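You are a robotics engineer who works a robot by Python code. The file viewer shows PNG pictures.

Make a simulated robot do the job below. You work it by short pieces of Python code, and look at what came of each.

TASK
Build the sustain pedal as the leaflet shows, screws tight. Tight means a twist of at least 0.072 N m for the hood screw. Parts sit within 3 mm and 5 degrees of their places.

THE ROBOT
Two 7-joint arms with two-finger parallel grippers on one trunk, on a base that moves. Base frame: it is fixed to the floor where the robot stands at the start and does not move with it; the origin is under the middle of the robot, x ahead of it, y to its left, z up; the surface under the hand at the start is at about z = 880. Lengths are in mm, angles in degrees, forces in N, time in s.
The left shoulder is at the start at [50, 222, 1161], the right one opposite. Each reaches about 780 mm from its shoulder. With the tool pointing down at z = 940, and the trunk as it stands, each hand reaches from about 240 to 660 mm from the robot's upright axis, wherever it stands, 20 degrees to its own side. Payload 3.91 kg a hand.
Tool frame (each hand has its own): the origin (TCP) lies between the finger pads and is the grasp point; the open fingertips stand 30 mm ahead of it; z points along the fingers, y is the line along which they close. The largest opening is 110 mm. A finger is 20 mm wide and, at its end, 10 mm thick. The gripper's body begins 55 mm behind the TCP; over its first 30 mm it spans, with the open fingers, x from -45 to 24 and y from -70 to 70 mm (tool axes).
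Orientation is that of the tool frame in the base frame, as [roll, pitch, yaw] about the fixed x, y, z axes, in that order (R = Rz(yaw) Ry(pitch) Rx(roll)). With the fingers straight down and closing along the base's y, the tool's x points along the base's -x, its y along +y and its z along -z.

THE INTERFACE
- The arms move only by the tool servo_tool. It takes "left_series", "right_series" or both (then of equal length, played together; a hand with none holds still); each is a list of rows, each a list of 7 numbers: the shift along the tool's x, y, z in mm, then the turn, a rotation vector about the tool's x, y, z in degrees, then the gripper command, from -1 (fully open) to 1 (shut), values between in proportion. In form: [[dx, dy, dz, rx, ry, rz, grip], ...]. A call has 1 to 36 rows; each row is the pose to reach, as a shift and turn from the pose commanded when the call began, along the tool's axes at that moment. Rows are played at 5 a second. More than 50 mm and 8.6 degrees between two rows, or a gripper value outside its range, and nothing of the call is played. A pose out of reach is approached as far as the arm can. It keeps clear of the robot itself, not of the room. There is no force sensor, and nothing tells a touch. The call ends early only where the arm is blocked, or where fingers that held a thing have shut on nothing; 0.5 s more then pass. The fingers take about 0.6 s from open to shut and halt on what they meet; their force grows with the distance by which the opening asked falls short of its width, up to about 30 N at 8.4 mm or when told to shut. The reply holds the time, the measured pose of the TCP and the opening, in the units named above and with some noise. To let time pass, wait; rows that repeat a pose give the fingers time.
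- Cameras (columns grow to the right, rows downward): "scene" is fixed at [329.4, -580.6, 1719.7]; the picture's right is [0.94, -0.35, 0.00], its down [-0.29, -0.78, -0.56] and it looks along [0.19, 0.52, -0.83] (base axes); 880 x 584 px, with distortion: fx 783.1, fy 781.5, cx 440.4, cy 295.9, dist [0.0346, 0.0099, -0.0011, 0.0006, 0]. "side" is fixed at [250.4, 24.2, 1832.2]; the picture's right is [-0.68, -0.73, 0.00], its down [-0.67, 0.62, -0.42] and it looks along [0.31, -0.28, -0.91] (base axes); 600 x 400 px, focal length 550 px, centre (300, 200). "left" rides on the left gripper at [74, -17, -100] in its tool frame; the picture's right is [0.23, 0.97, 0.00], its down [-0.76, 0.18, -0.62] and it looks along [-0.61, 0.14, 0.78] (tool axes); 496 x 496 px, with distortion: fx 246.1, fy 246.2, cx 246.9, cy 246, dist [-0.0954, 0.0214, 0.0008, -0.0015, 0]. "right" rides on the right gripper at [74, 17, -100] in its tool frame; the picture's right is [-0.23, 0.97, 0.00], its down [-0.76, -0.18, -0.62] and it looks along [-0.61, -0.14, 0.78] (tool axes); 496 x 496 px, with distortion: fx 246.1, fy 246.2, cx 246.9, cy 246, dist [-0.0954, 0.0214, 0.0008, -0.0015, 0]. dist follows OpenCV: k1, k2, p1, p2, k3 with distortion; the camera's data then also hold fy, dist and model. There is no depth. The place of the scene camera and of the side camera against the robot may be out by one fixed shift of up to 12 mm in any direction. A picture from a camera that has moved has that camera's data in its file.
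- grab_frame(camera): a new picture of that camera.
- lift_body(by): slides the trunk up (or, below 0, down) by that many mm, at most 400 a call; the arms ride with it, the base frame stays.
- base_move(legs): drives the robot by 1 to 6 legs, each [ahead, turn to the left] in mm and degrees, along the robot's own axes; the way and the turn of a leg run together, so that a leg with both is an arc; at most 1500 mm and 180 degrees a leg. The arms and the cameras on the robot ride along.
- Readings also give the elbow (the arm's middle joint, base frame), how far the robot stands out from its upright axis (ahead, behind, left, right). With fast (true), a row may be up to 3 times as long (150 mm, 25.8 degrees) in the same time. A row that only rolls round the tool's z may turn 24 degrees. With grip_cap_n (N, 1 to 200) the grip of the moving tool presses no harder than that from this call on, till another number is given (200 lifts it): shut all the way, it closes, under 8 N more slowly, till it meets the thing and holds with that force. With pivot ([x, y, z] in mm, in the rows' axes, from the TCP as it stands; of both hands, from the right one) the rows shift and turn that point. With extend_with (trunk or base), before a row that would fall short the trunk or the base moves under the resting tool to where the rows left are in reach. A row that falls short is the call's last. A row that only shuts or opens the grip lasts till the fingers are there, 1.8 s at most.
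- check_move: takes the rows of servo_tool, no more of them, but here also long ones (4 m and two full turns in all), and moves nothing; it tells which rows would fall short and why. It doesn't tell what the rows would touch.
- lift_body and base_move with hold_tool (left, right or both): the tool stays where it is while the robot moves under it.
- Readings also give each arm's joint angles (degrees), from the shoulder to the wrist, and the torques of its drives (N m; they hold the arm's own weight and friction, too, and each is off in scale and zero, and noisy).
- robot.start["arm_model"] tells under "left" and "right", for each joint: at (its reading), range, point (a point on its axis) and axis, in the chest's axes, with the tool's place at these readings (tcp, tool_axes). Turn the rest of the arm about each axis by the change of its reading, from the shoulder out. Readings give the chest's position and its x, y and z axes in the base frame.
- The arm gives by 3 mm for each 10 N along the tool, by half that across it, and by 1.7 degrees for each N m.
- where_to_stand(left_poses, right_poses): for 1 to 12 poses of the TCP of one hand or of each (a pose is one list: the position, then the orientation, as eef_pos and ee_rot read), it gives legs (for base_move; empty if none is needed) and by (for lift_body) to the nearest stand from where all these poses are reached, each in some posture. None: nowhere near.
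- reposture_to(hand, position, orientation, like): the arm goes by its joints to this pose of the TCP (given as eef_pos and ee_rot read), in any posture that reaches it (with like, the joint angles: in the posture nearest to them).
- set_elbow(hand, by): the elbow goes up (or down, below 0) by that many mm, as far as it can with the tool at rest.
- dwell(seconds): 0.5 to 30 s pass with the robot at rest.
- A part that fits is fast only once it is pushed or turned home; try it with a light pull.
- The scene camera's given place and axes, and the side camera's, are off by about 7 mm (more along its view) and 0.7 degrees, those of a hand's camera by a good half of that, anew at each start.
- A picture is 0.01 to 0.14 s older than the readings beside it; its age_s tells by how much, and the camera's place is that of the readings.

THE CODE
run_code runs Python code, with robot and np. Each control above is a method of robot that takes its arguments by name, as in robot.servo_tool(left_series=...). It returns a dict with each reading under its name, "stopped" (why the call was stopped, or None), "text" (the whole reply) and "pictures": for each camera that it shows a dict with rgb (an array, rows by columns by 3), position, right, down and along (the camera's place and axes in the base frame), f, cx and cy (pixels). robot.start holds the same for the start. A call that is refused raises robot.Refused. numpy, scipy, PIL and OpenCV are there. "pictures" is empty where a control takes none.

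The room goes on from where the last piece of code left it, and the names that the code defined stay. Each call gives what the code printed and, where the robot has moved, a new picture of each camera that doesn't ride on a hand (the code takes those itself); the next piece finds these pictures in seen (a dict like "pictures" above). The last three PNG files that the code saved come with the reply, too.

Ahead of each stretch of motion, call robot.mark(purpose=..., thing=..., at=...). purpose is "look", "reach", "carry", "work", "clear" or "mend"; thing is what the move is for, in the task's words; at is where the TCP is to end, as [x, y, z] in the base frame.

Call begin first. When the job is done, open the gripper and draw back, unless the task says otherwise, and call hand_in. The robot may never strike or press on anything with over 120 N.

Request:
begin()

```text
The code runs in /workdir/runs/start0.
t: 0.0
left_eef_pos: [339.7, 36.5, 1208.1]
left_ee_rot: [180.0, 0.1, -180.0]
left_width: 110.1
left_joint angles: [116.3, 19.5, -74.2, 97.2, -60.7, 109.3, -93.7]
left_joint torques: [9.56, -0.73, 4.93, -2.41, 0.14, 0.04, 0.01]
left_elbow: [304.8, 304.5, 1292.0]
right_eef_pos: [333.6, -324.0, 1203.9]
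right_ee_rot: [-180.0, 0.1, 179.9]
right_width: 110.1
right_joint angles: [-3.4, 127.5, 26.8, 106.8, -47.6, 96.5, -150.3]
right_joint torques: [4.6, 4.92, 3.62, -3.14, 0.04, 0.01, -0.04]
right_elbow: [75.7, -454.9, 1347.4]
trunk travel left (down, up): [-403.0, 79.0]
robot x, y, heading: [-5.2, -2.1, 0.1]
stands out: [386.0, 293.0, 365.0, 527.0]
chest position: [-0.4, 0.0, 1160.8]
chest axes: [[1.0, 0.0, 0.0], [0.0, 1.0, 0.0], [0.0, 0.0, 1.0]]
at 0 s; pictures: scene, side
```

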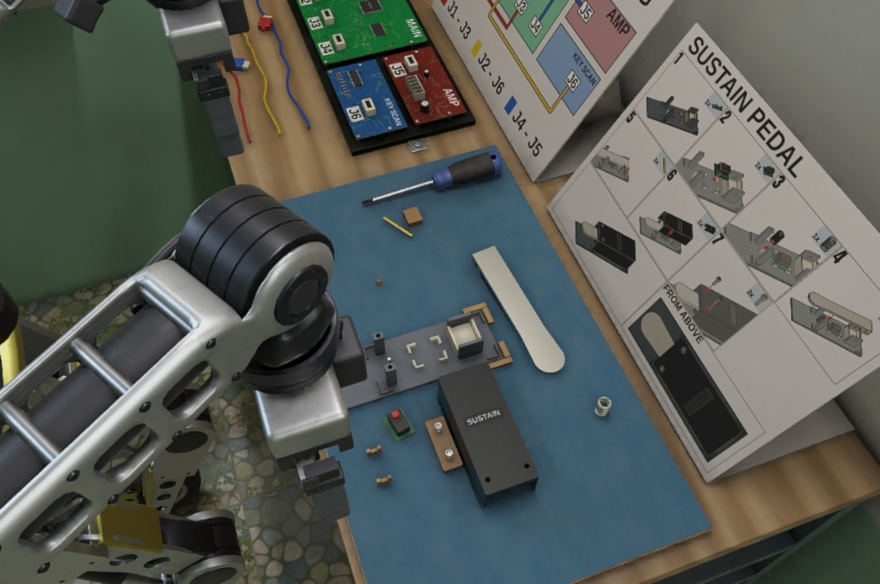

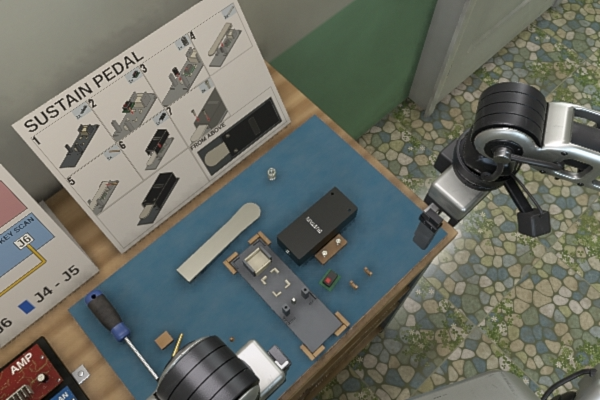

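```python
from PIL import Image
import cv2
print(robot.start.keys())
P={}
for c in ['scene','side','left','right']:
    r=robot.grab_frame(camera=c)
    P[c]=r['pictures'][c]
    print({k:v for k,v in P[c].items() if k!='rgb'})
def save(img,name,box=None,s=1):
    im=Image.fromarray(img)
    if box: im=im.crop(box)
    im=im.resize((int(im.width*s),int(im.height*s)),Image.LANCZOS)
    im.save(name)
save(P['scene']['rgb'],'a.png',(540,10,880,490),3)
save(P['left']['rgb'],'b.png',None,2)
save(P['right']['rgb'],'c.png',None,2)
print(robot.start['arm_model'])
```

```text
dict_keys(['stopped', 'text', 't', 'left_eef_pos', 'left_ee_rot', 'left_width', 'left_joint angles', 'left_joint torques', 'left_elbow', 'right_eef_pos', 'right_ee_rot', 'right_width', 'right_joint angles', 'right_joint torques', 'right_elbow', 'trunk travel left (down, up)', 'robot x, y, heading', 'stands out', 'chest position', 'chest axes', 'pictures', 'arm_model'])
{'position': array([ 329.4, -580.6, 1719.7]), 'right': array([ 0.9371, -0.3492,  0.    ]), 'down': array([-0.29  , -0.7782, -0.557 ]), 'along': array([ 0.1945,  0.522 , -0.8305]), 'f': 783.1, 'cx': 440.4, 'cy': 295.9, 'fy': 781.5, 'dist': array([ 0.0346,  0.0099, -0.0011,  0.0006,  0.    ]), 'model': 'radial', 'age_s': 0.064}
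{'position': array([ 250.4,   24.2, 1832.2]), 'right': array([-0.6797, -0.7335,  0.    ]), 'down': array([-0.6668,  0.618 , -0.4165]), 'along': array([ 0.3055, -0.2831, -0.9091]), 'f': 549.5, 'cx': 300.0, 'cy': 200.0, 'age_s': 0.068}
{'position': array([ 265.4,   18.6, 1308.8]), 'right': array([-2.263e-01,  9.741e-01, -7.000e-04]), 'down': array([0.7614, 0.1773, 0.6235]), 'along': array([ 0.6074,  0.1406, -0.7819]), 'f': 246.1, 'cx': 246.9, 'cy': 246.0, 'fy': 246.2, 'dist': array([-0.0954,  0.0214,  0.0008, -0.0015,  0.    ]), 'model': 'radial', 'age_s': 0.049}
{'position': array([ 260.8, -307.8, 1303.4]), 'right': array([0.2256, 0.9742, 0.0021]), 'down': array([ 0.7618, -0.1777,  0.6229]), 'along': array([ 0.6072, -0.139 , -0.7823]), 'f': 246.1, 'cx': 246.9, 'cy': 246.0, 'fy': 246.2, 'dist': array([-0.0954,  0.0214,  0.0008, -0.0015,  0.    ]), 'model': 'radial', 'age_s': 0.05}
{'left': {'at': [116.31, 19.49, -74.17, 97.15, -60.65, 109.34, -93.71], 'range': [[-66.0, 170.0], [-23.0, 147.0], [-147.0, 147.0], [2.0, 144.0], [-164.0, 164.0], [-115.0, 115.0], [-172.0, 172.0]], 'point': [[50.0, 157.8, 0.0], [50.0, 222.2, 0.0], [125.4, 252.0, 37.3], [304.8, 303.4, 132.1], [327.6, 221.0, 171.9], [339.4, 36.6, 236.9], [339.4, 36.6, 181.9]], 'axis': [[0.0, -1.0, 0.0], [-0.4432, 0.0, 0.8964], [-0.8451, -0.3336, -0.4178], [0.508, -0.2571, -0.8221], [-0.0603, 0.9415, -0.3317], [0.9979, 0.0641, 0.0004], [-0.0004, 0.0006, 1.0]], 'slides': [False, False, False, False, False, False, False], 'tcp': [339.5, 36.5, 46.9], 'tool_axes': [[-1.0, 0.0006, -0.0004], [0.0006, 1.0, -0.0006], [0.0004, -0.0006, -1.0]]}, 'right': {'at': [-3.41, 127.55, 26.76, 106.84, -47.59, 96.52, -150.33], 'range': [[-66.0, 170.0], [-23.0, 147.0], [-147.0, 147.0], [2.0, 144.0], [-164.0, 164.0], [-115.0, 115.0], [-172.0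, 172.0]], 'point': [[50.0, -157.8, 0.0], [50.0, -222.2, 0.0], [53.2, -293.0, 54.3], [79.0, -452.7, 187.1], [164.5, -420.9, 211.0], [333.5, -324.5, 233.3], [333.5, -324.5, 178.3]], 'axis': [[0.0, -1.0, 0.0], [-0.9982, 0.0, 0.0594], [0.0362, -0.7928, 0.6084], [-0.4074, 0.5442, 0.7334], [0.8629, 0.4923, 0.114], [-0.4955, 0.8686, -0.0001], [0.0005, 0.0001, -1.0]], 'slides': [False, False, False, False, False, False, False], 'tcp': [333.6, -324.5, 43.3], 'tool_axes': [[-1.0, -0.0006, -0.0005], [-0.0006, 1.0, 0.0001], [0.0005, 0.0001, -1.0]]}}
at 0 s; pictures: a.png, b.png, c.png
```

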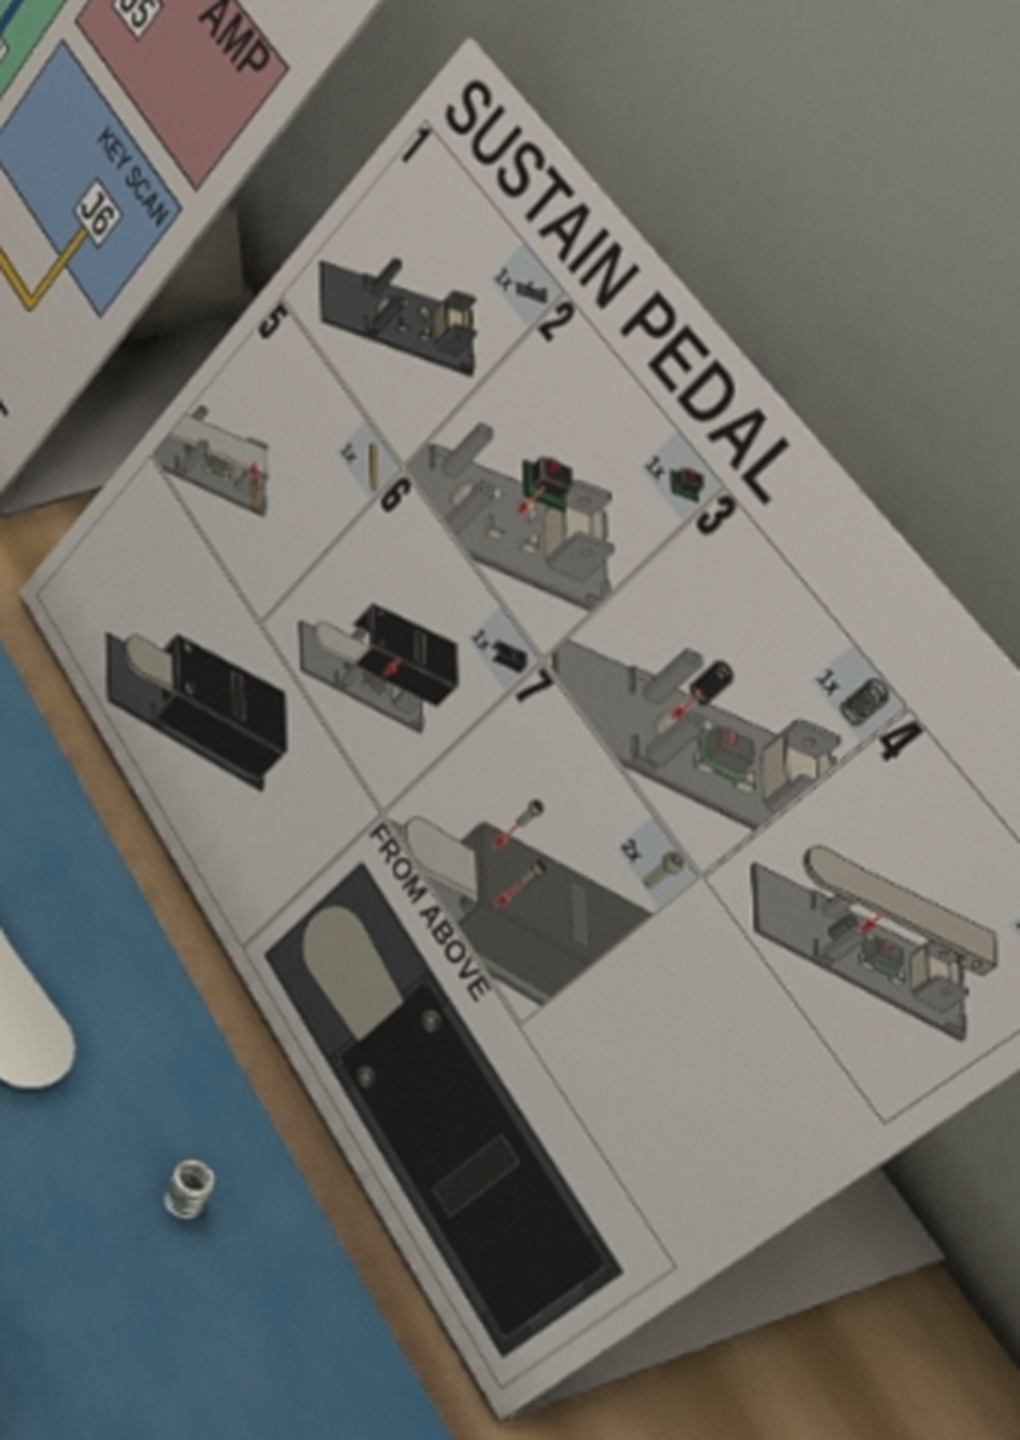

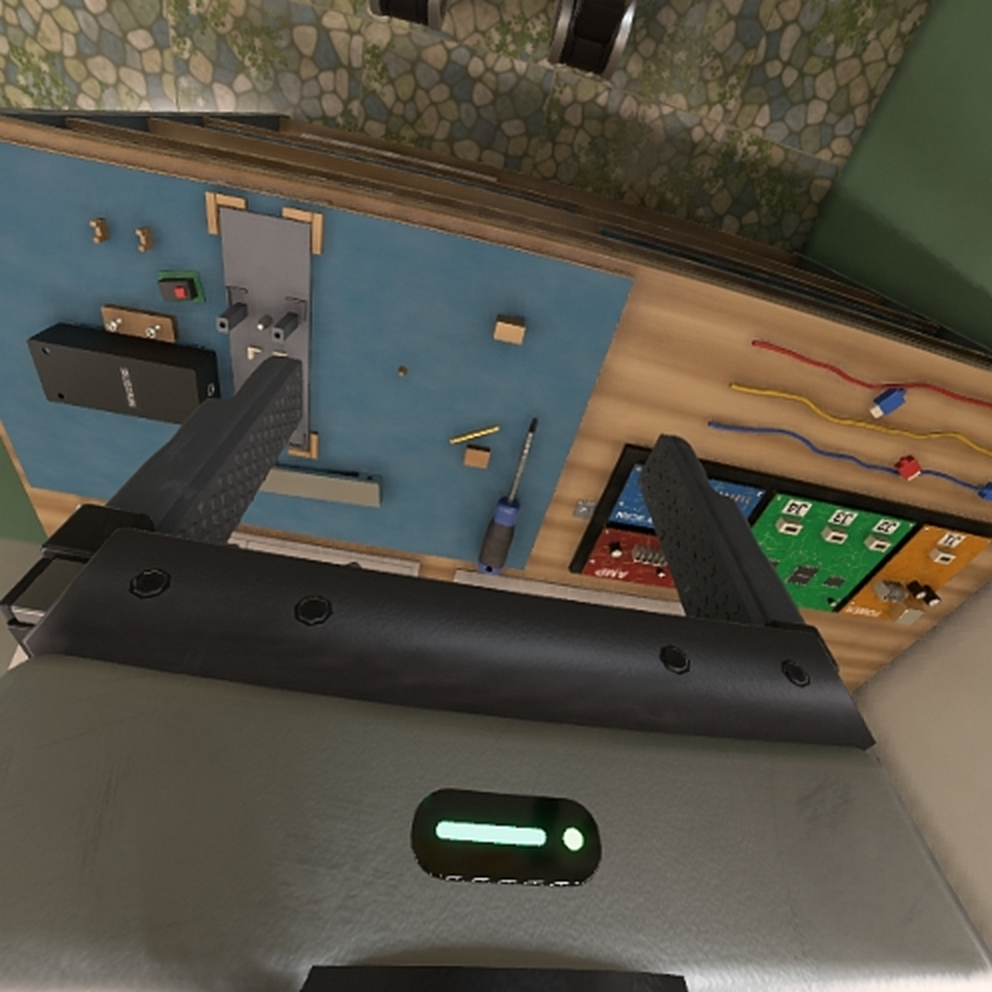

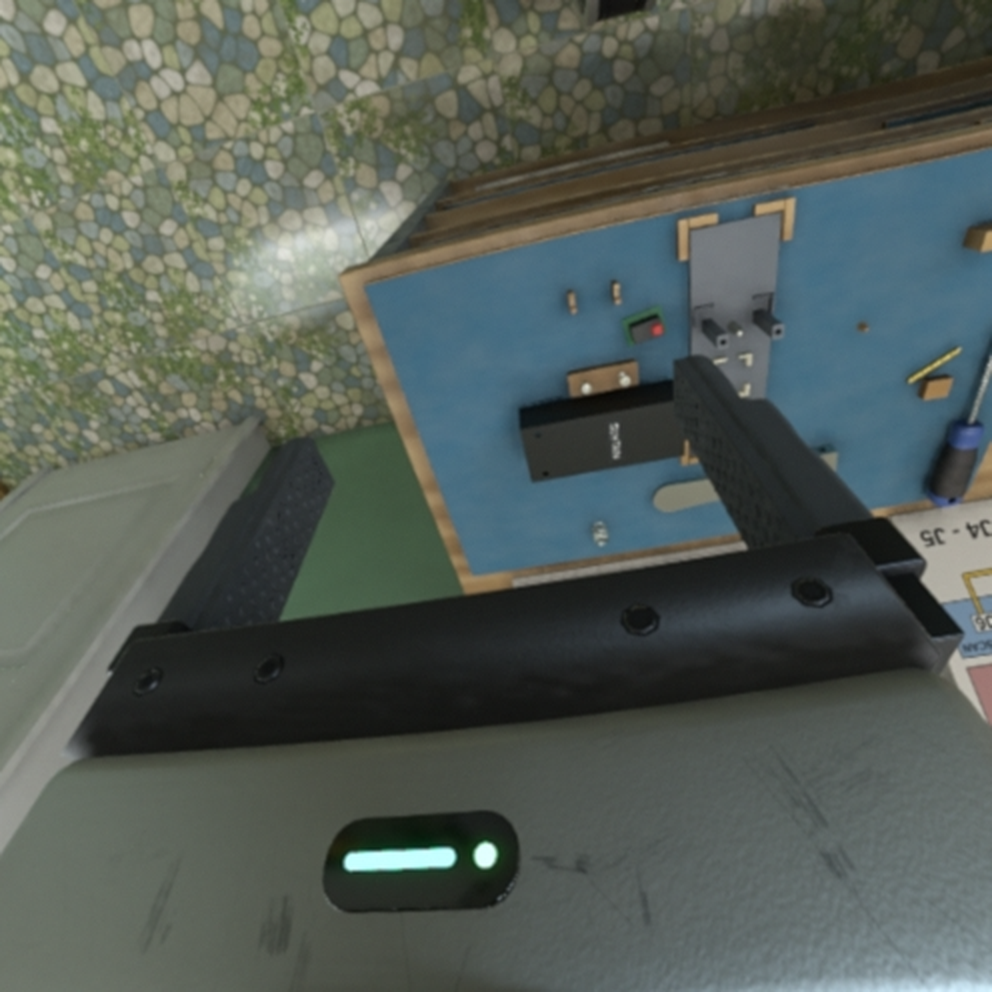

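```python
def avg(c,n=8):
    ims=[]
    for i in range(n):
        p=robot.grab_frame(camera=c)['pictures'][c]; ims.append(p['rgb'].astype(float))
    p=dict(p); p['rgb']=np.clip(np.mean(ims,0)+.5,0,255).astype(np.uint8); return p
for c in ['scene','side','left','right']: P[c]=avg(c)
P0=dict(P)
src=np.float32([[696.5,23],[547,208],[708,482],[880,300]])
# use side for the fourth
sc=P['scene']['rgb']
src=np.float32([[540+427/3,10+122/3],[540+37/3,10+598/3],[540+503/3,10+1385/3],[540+885/3,10+1122/3]])
dst=np.float32([[0,0],[0,900],[1200,900],[1600,300]])
# third is 3/4 across? use 4 corners: step 4's lower right
H=cv2.getPerspectiveTransform(np.float32([[540+427/3,10+122/3],[540+37/3,10+598/3],[540+503/3,10+1385/3],[540+885/3,10+1122/3]]),np.float32([[20,20],[20,1020],[1620,1020],[1620,353]]))
w=cv2.warpPerspective(sc,H,(1700,1060),flags=cv2.INTER_CUBIC)
save(w,'a.png')
save(sc,'b.png',(330,130,640,530),3.5)
save(P['side']['rgb'],'c.png',(0,0,400,400),3)
```

```text
at 0 s; pictures: a.png, b.png, c.png
```

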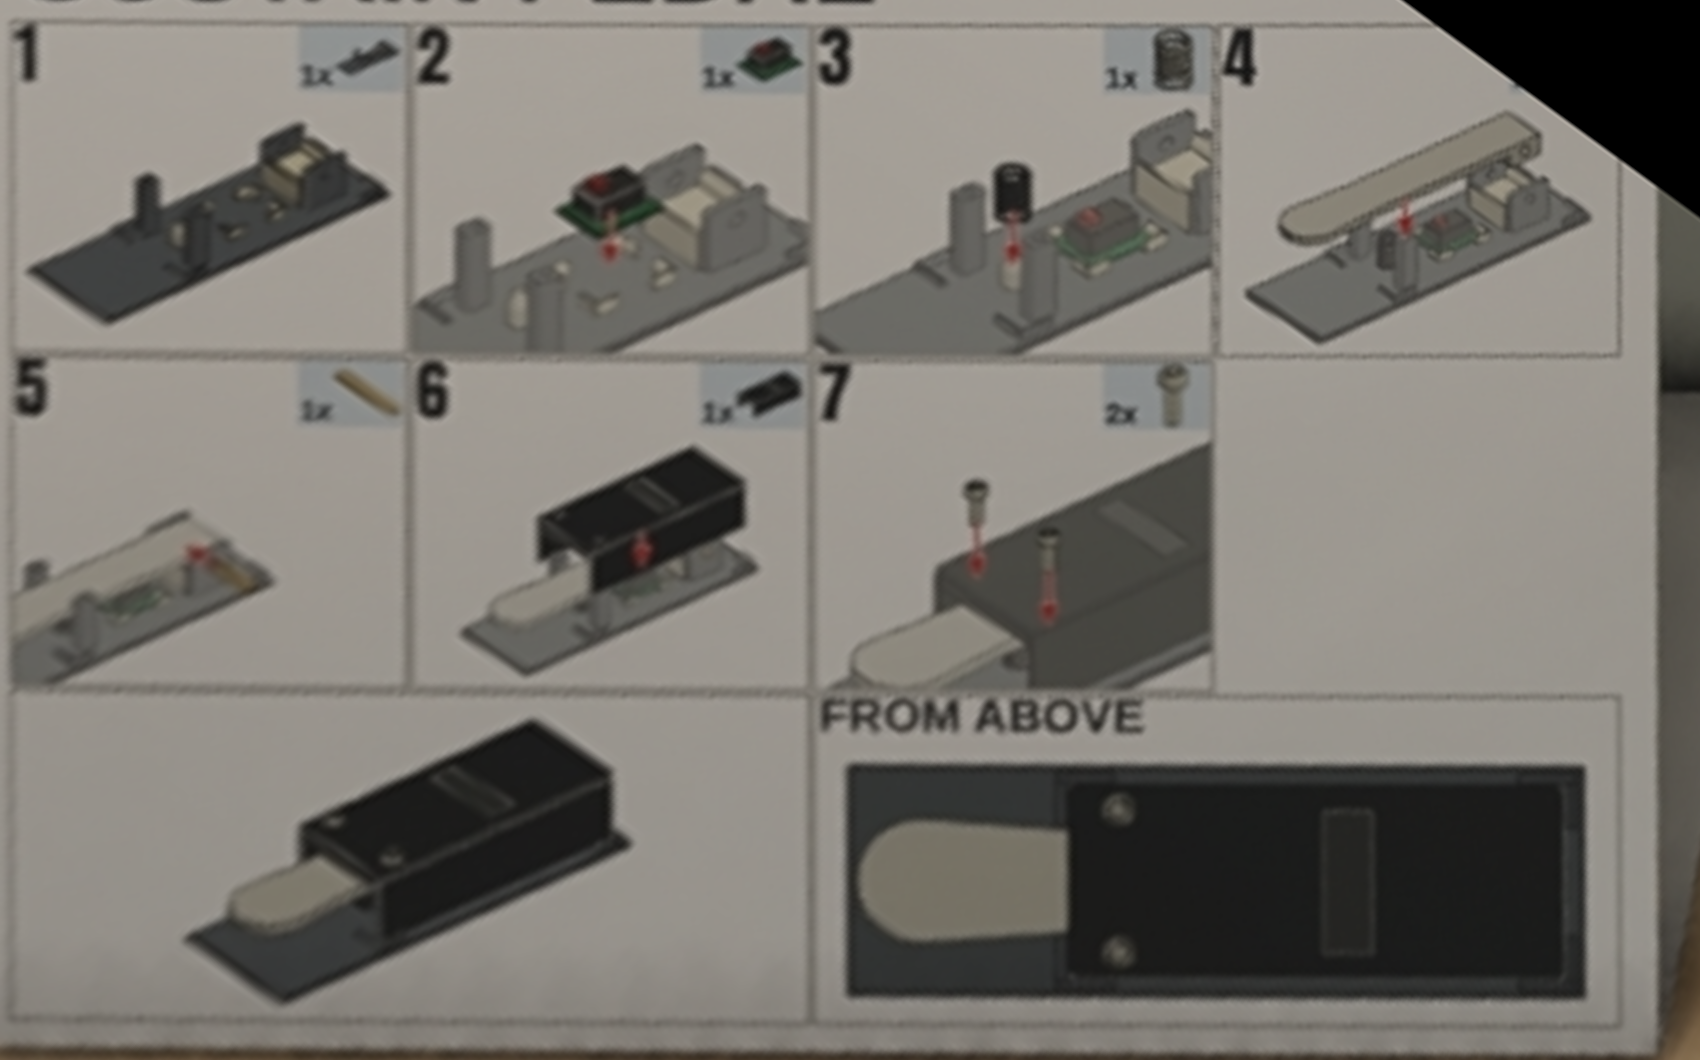

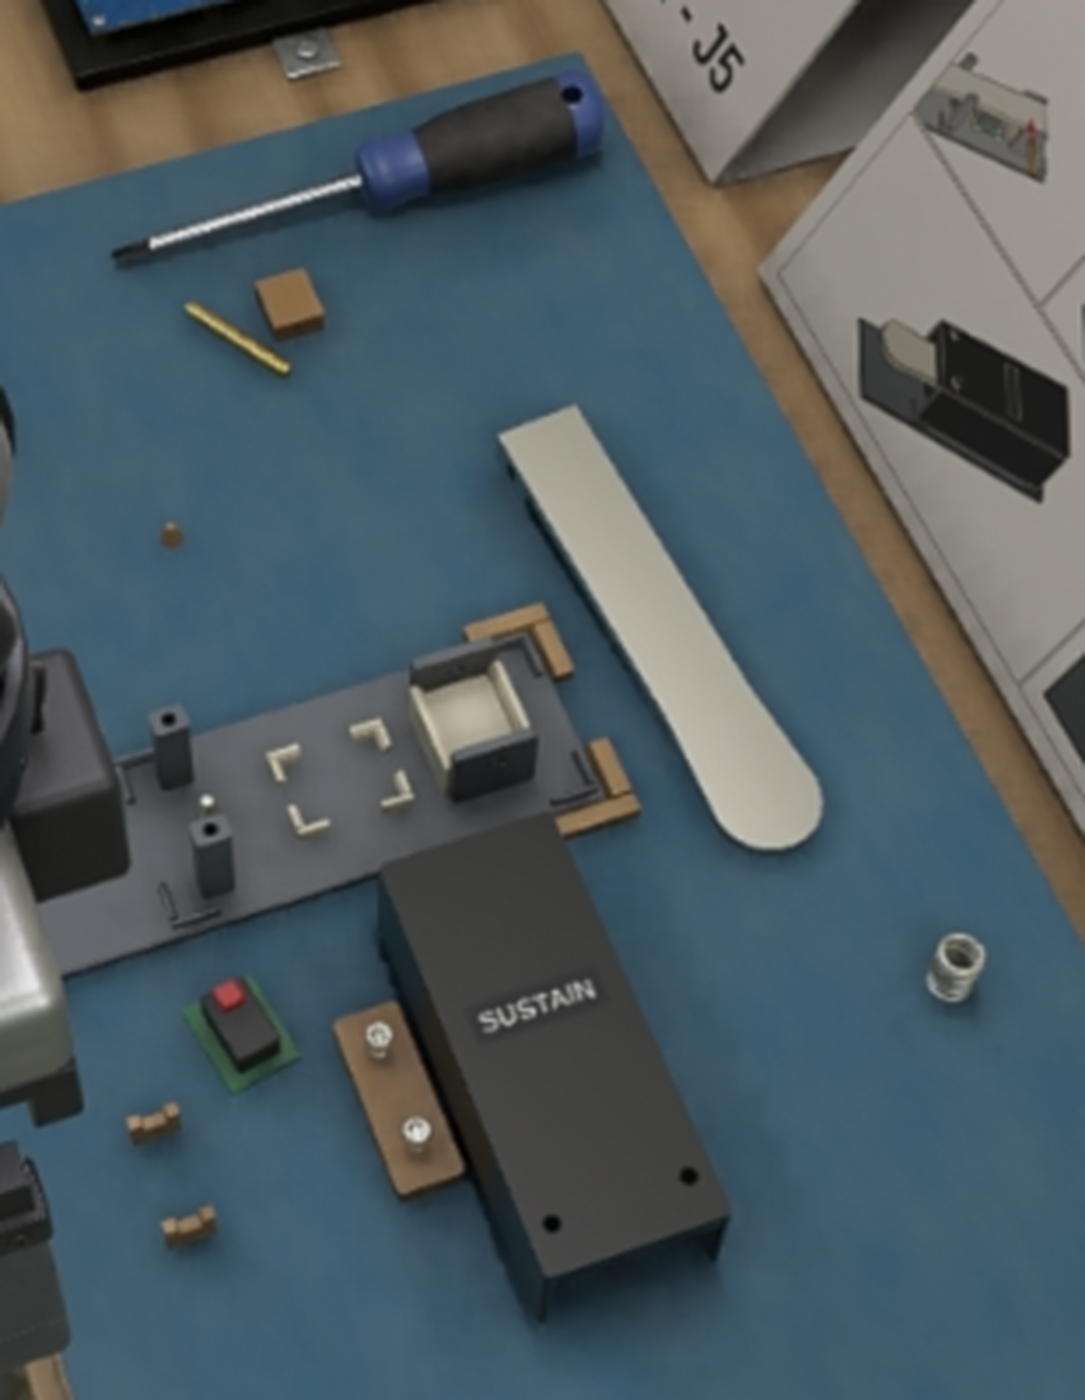

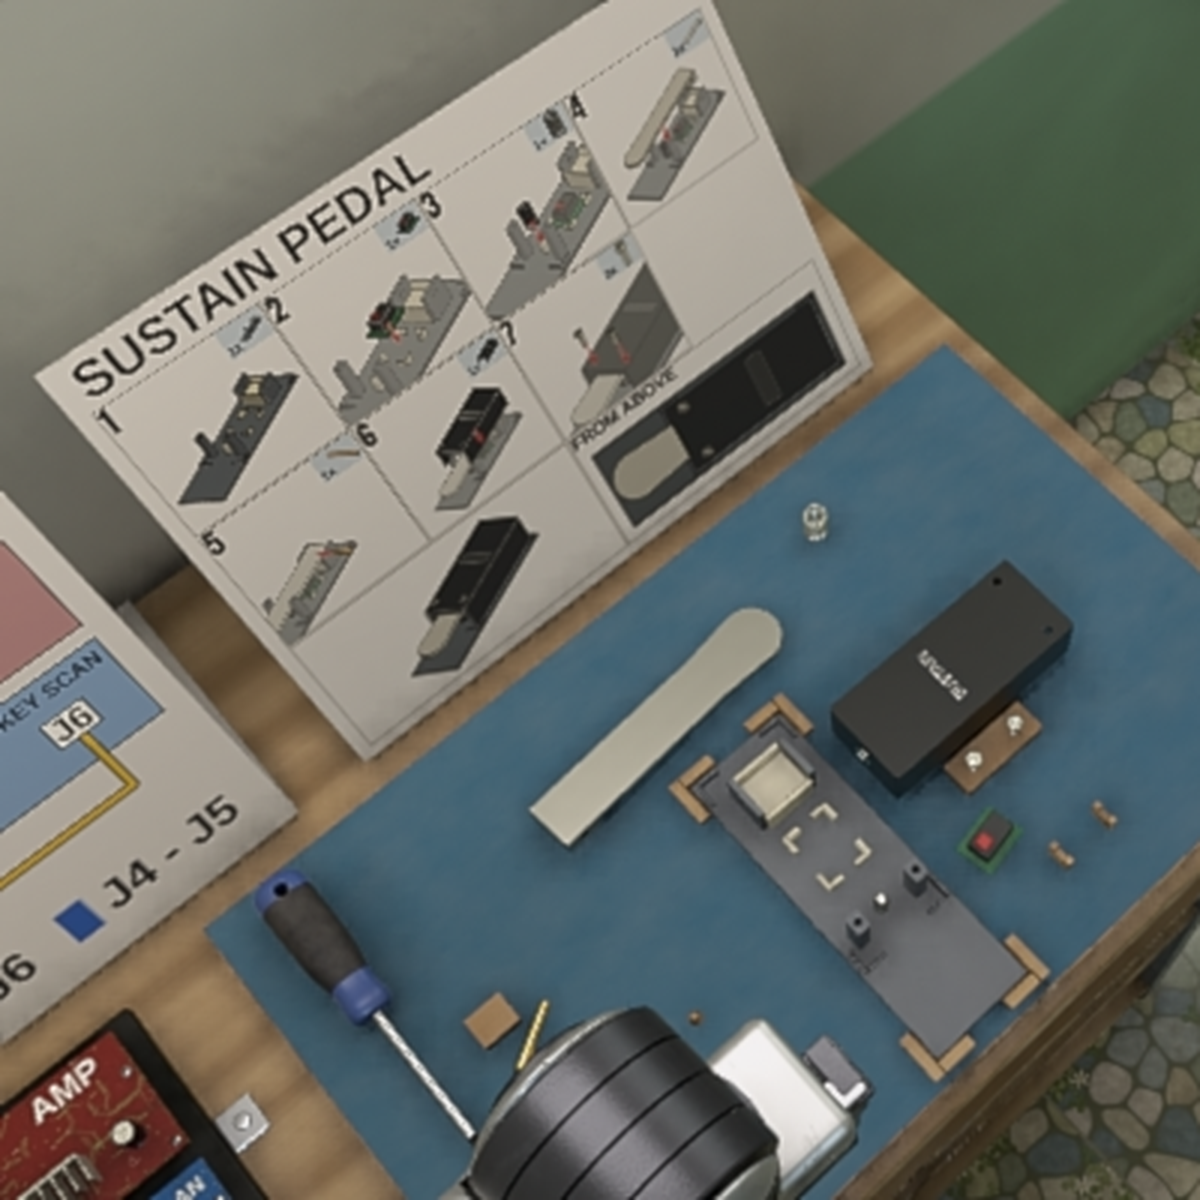

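```python
from scipy.spatial.transform import Rotation as Rot
from PIL import ImageDraw
np.set_printoptions(precision=2,suppress=True,linewidth=150)
def Kd(p):
    K=np.array([[p['f'],0,p['cx']],[0,p.get('fy',p['f']),p['cy']],[0,0,1.]])
    return K,np.array(p.get('dist',np.zeros(5)),float)
def Rc(p):
    M=np.array([p['right'],p['down'],p['along']],float).T
    u,s,vt=np.linalg.svd(M); return u@vt
def ray(p,uv):
    K,d=Kd(p)
    n=cv2.undistortPointsIter(np.array(uv,float).reshape(-1,1,2),K,d,None,None,(3,50,1e-9)).reshape(-1,2)
    v=np.c_[n,np.ones(len(n))]@Rc(p).T
    v/=np.linalg.norm(v,axis=1)[:,None]
    return v if np.ndim(uv)>1 else v[0]
def proj(p,X):
    K,d=Kd(p); X=np.array(X,float); sh=X.shape
    c=(X.reshape(-1,3)-p['position'])@Rc(p)
    x=c[:,0]/c[:,2]; y=c[:,1]/c[:,2]; r2=x*x+y*y
    k=1+d[0]*r2+d[1]*r2*r2+d[4]*r2**3
    xd=x*k+2*d[2]*x*y+d[3]*(r2+2*x*x); yd=y*k+d[2]*(r2+2*y*y)+2*d[3]*x*y
    o=np.c_[K[0,0]*xd+K[0,2],K[1,1]*yd+K[1,2]]
    o[c[:,2]<=0]=-1e4
    return o.reshape(sh[:-1]+(2,))
def onz(p,uv,z):
    v=ray(p,uv); t=(z-p['position'][2])/v[...,2]
    return p['position']+v*np.array(t)[...,None]
def tri(obs):
    A=np.zeros((3,3));b=np.zeros(3)
    for p,uv in obs:
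        v=ray(p,uv); M=np.eye(3)-np.outer(v,v); A+=M; b+=M@p['position']
    X=np.linalg.solve(A,b)
    return X,[np.round(proj(p,X)-uv,1) for p,uv in obs]
def ortho(p,x0,x1,y0,y1,z,s=3,grid=20):
    # picture: up = +x, left = +y
    W=int((y1-y0)*s);Hh=int((x1-x0)*s)
    ys=y1-(np.arange(W))/s; xs=x1-(np.arange(Hh))/s
    X,Y=np.meshgrid(xs,ys,indexing='ij')
    uv=proj(p,np.stack([X,Y,np.full_like(X,z)],-1)).astype(np.float32)
    im=cv2.remap(p['rgb'],uv[...,0],uv[...,1],cv2.INTER_CUBIC)
    I=Image.fromarray(im); D=ImageDraw.Draw(I,'RGBA')
    if grid:
        for x in np.arange(np.ceil(x0/grid)*grid,x1,grid):
            D.line([(0,(x1-x)*s),(W,(x1-x)*s)],fill=(255,255,0,60)); D.text((2,(x1-x)*s),'%g'%x,fill=(255,255,0,255))
        for y in np.arange(np.ceil(y0/grid)*grid,y1,grid):
            D.line([((y1-y)*s,0),((y1-y)*s,Hh)],fill=(255,255,0,60)); D.text(((y1-y)*s+2,2),'%g'%y,fill=(255,255,0,255))
    return np.array(I)
def zoom(p,box,s=8,step=10,gamma=1,pts=None,lines=None):
    x0,y0,x1,y1=[int(v) for v in box]
    img=p['rgb'] if isinstance(p,dict) else p
    if gamma!=1: img=(255*(img/255.)**gamma).astype(np.uint8)
    I=Image.fromarray(img).crop((x0,y0,x1,y1)).resize((int((x1-x0)*s),int((y1-y0)*s)),Image.BICUBIC); D=ImageDraw.Draw(I,'RGBA')
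    f=lambda u,v:((u-x0+.5)*s,(v-y0+.5)*s)
    if step:
        for u in range((x0//step+1)*step,x1,step):
            D.line([f(u,y0-1),f(u,y1)],fill=(255,255,0,45)); D.text((f(u,0)[0]+2,2),str(u),fill=(255,255,0,255))
        for v in range((y0//step+1)*step,y1,step):
            D.line([f(x0-1,v),f(x1,v)],fill=(255,255,0,45)); D.text((2,f(0,v)[1]),str(v),fill=(255,255,0,255))
    if pts is not None:
        for u,v in np.reshape(pts,(-1,2)):
            a,b=f(u,v); D.line([(a-5,b),(a+5,b)],fill=(255,0,255,255)); D.line([(a,b-5),(a,b+5)],fill=(255,0,255,255))
    if lines is not None:
        for L in lines: D.line([f(*q) for q in L],fill=(0,255,0,200))
    return np.array(I)
save(ortho(P['scene'],300,720,-330,230,880,2.5),'a.png')
save(ortho(P['side'],300,720,-330,230,880,2.5),'b.png')
save(ortho(P['left'],300,720,-330,230,880,2.5),'c.png')
```

```text
at 0 s; pictures: a.png, b.png, c.png
```

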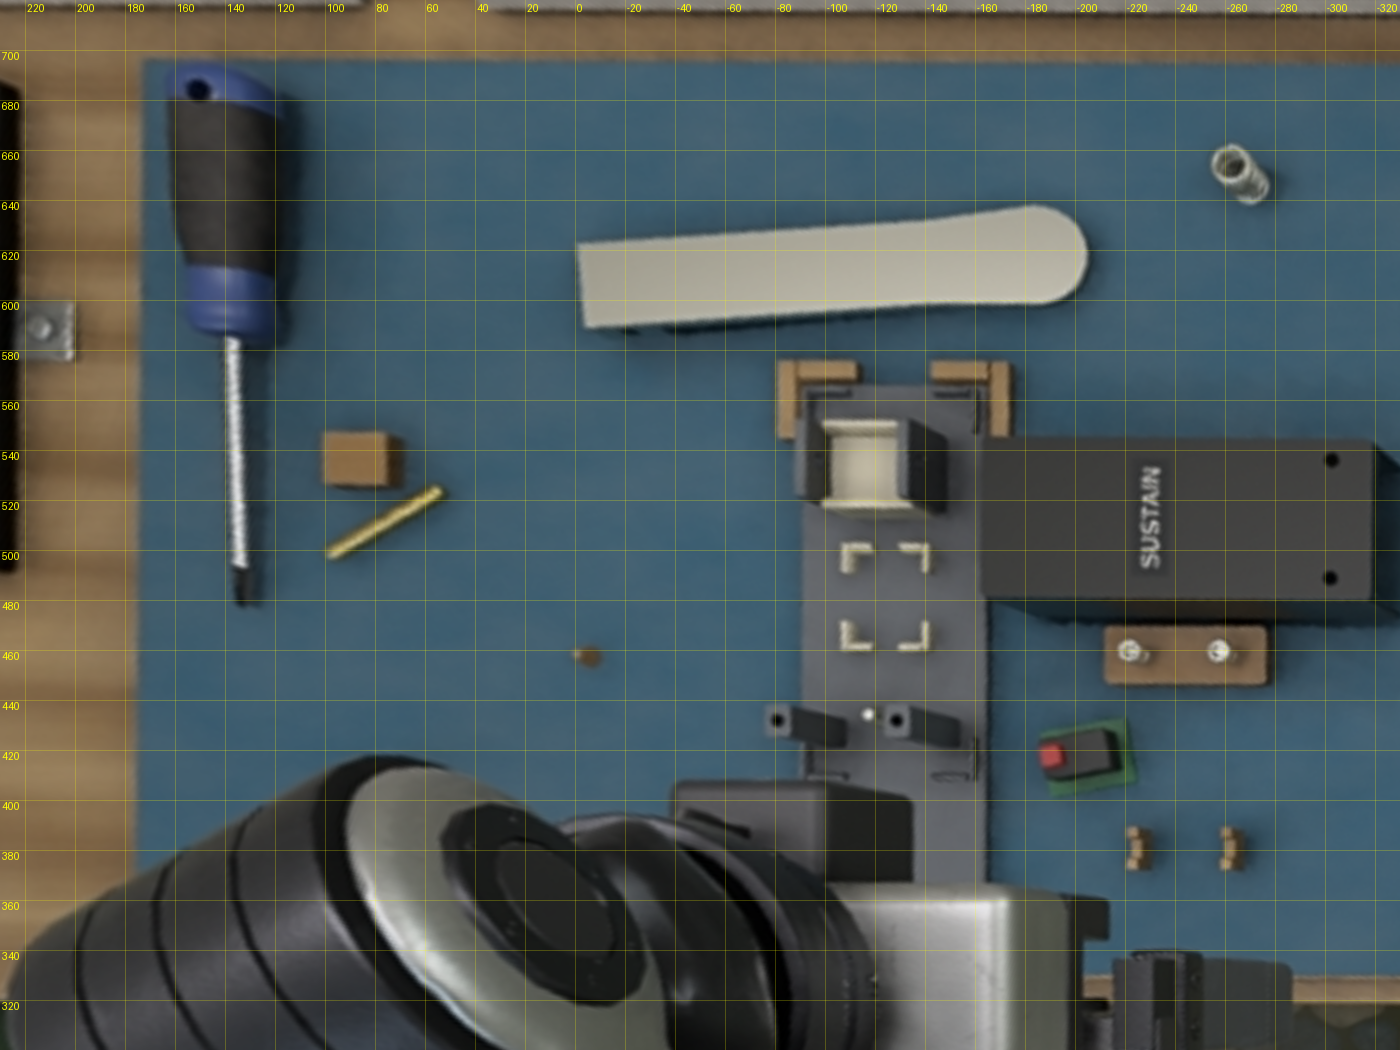

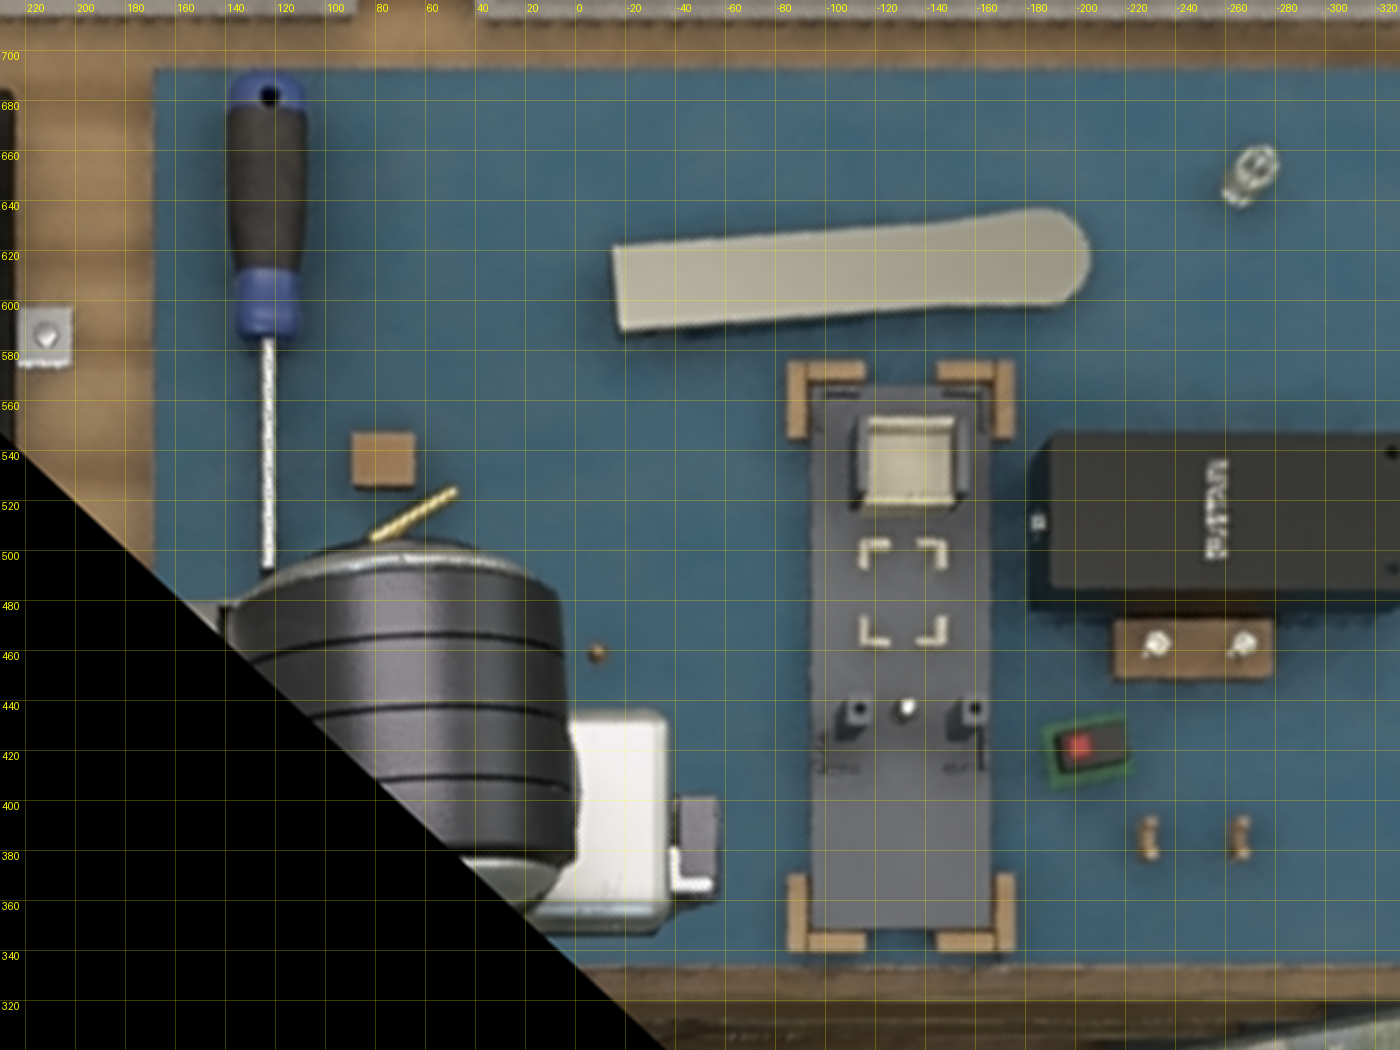

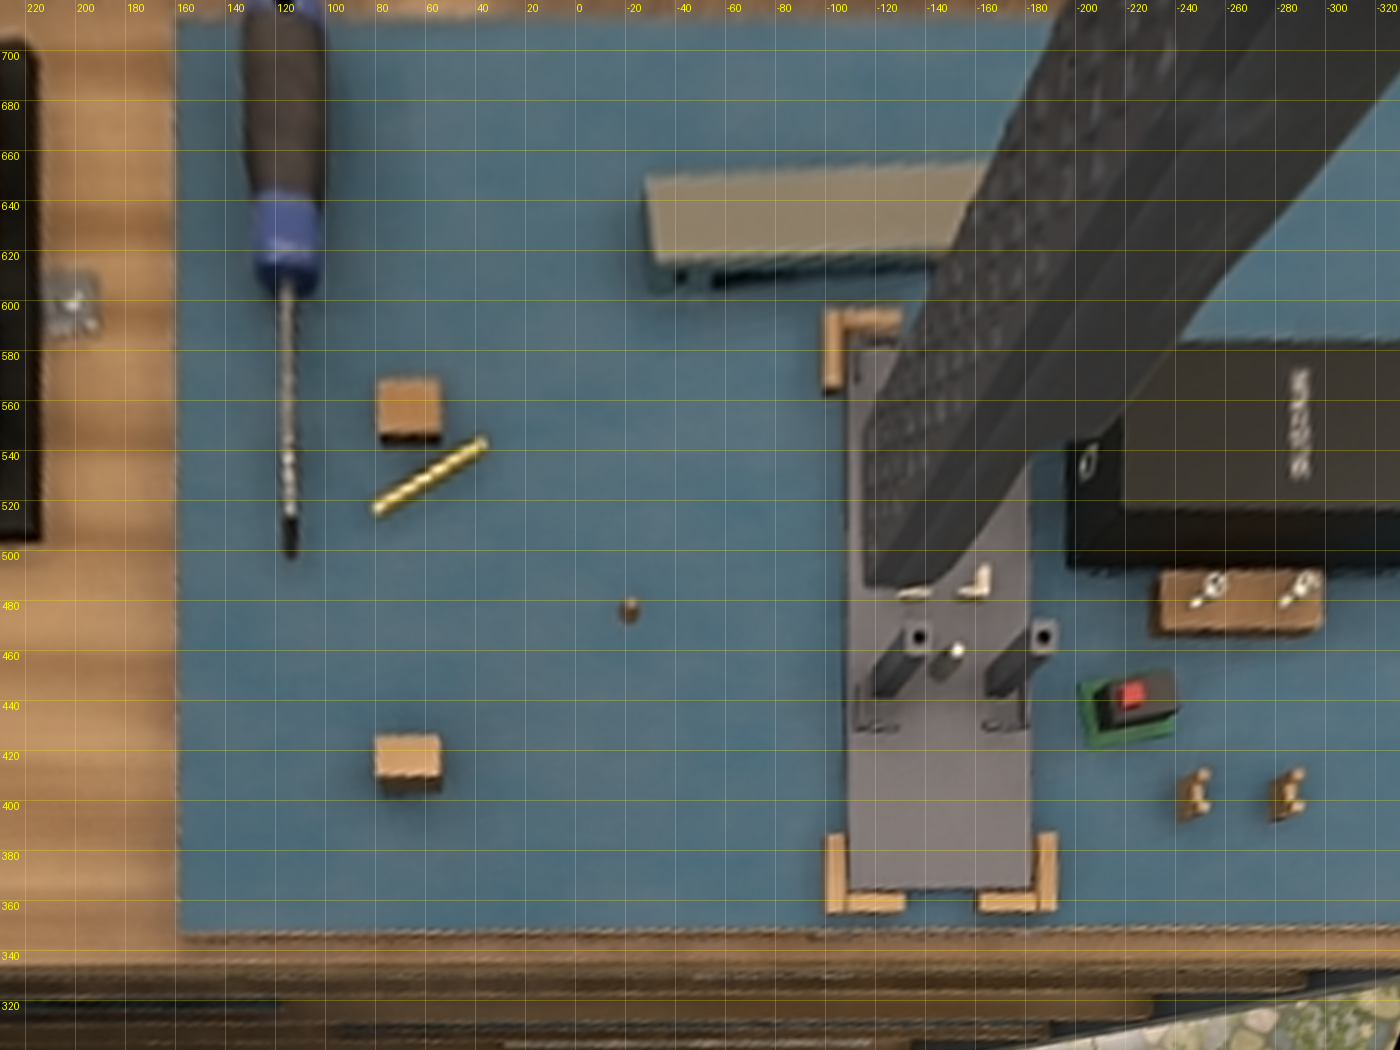

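```python
r=robot.grab_frame(camera='right'); print(r['text'])
print(r.keys())
for uv in [(205,13),(290,37)]:
    for z in [0,50,100]: print(uv,z,onz(P['left'],uv,z))
print(onz(P['right'],(305,10),50))
try:
    print(robot.where_to_stand(right_poses=[[657,-280,915,180,0,180],[430,-217,915,180,0,90],[495,-142,915,180,0,180]],left_poses=[[545,-200,935,180,0,90],[620,112,915,180,0,180]]))
except Exception as e: print(e)
save(ortho(P['right'],300,720,-330,230,880,2.5),'a.png')
save(zoom(P['scene'],(0,280,400,584),3,20,0.7),'b.png')
save(zoom(P['side'],(300,150,600,400),4,20,0.7),'c.png')
```

```text
taken
dict_keys(['stopped', 'text', 'taken', 'pictures'])
(205, 13) 0 [ 141.3  -184.09    0.  ]
(205, 13) 50 [ 146.04 -176.35   50.  ]
(205, 13) 100 [ 150.79 -168.6   100.  ]
(290, 37) 0 [139.32 176.87   0.  ]
(290, 37) 50 [144.14 170.82  50.  ]
(290, 37) 100 [148.95 164.77 100.  ]
[144.86 -45.32  50.  ]
{'stopped': None, 'text': 'legs: None\nby: None', 'legs': None, 'by': None, 'pictures': {}}
at 0 s; pictures: scene, side, a.png, b.png, c.png
```

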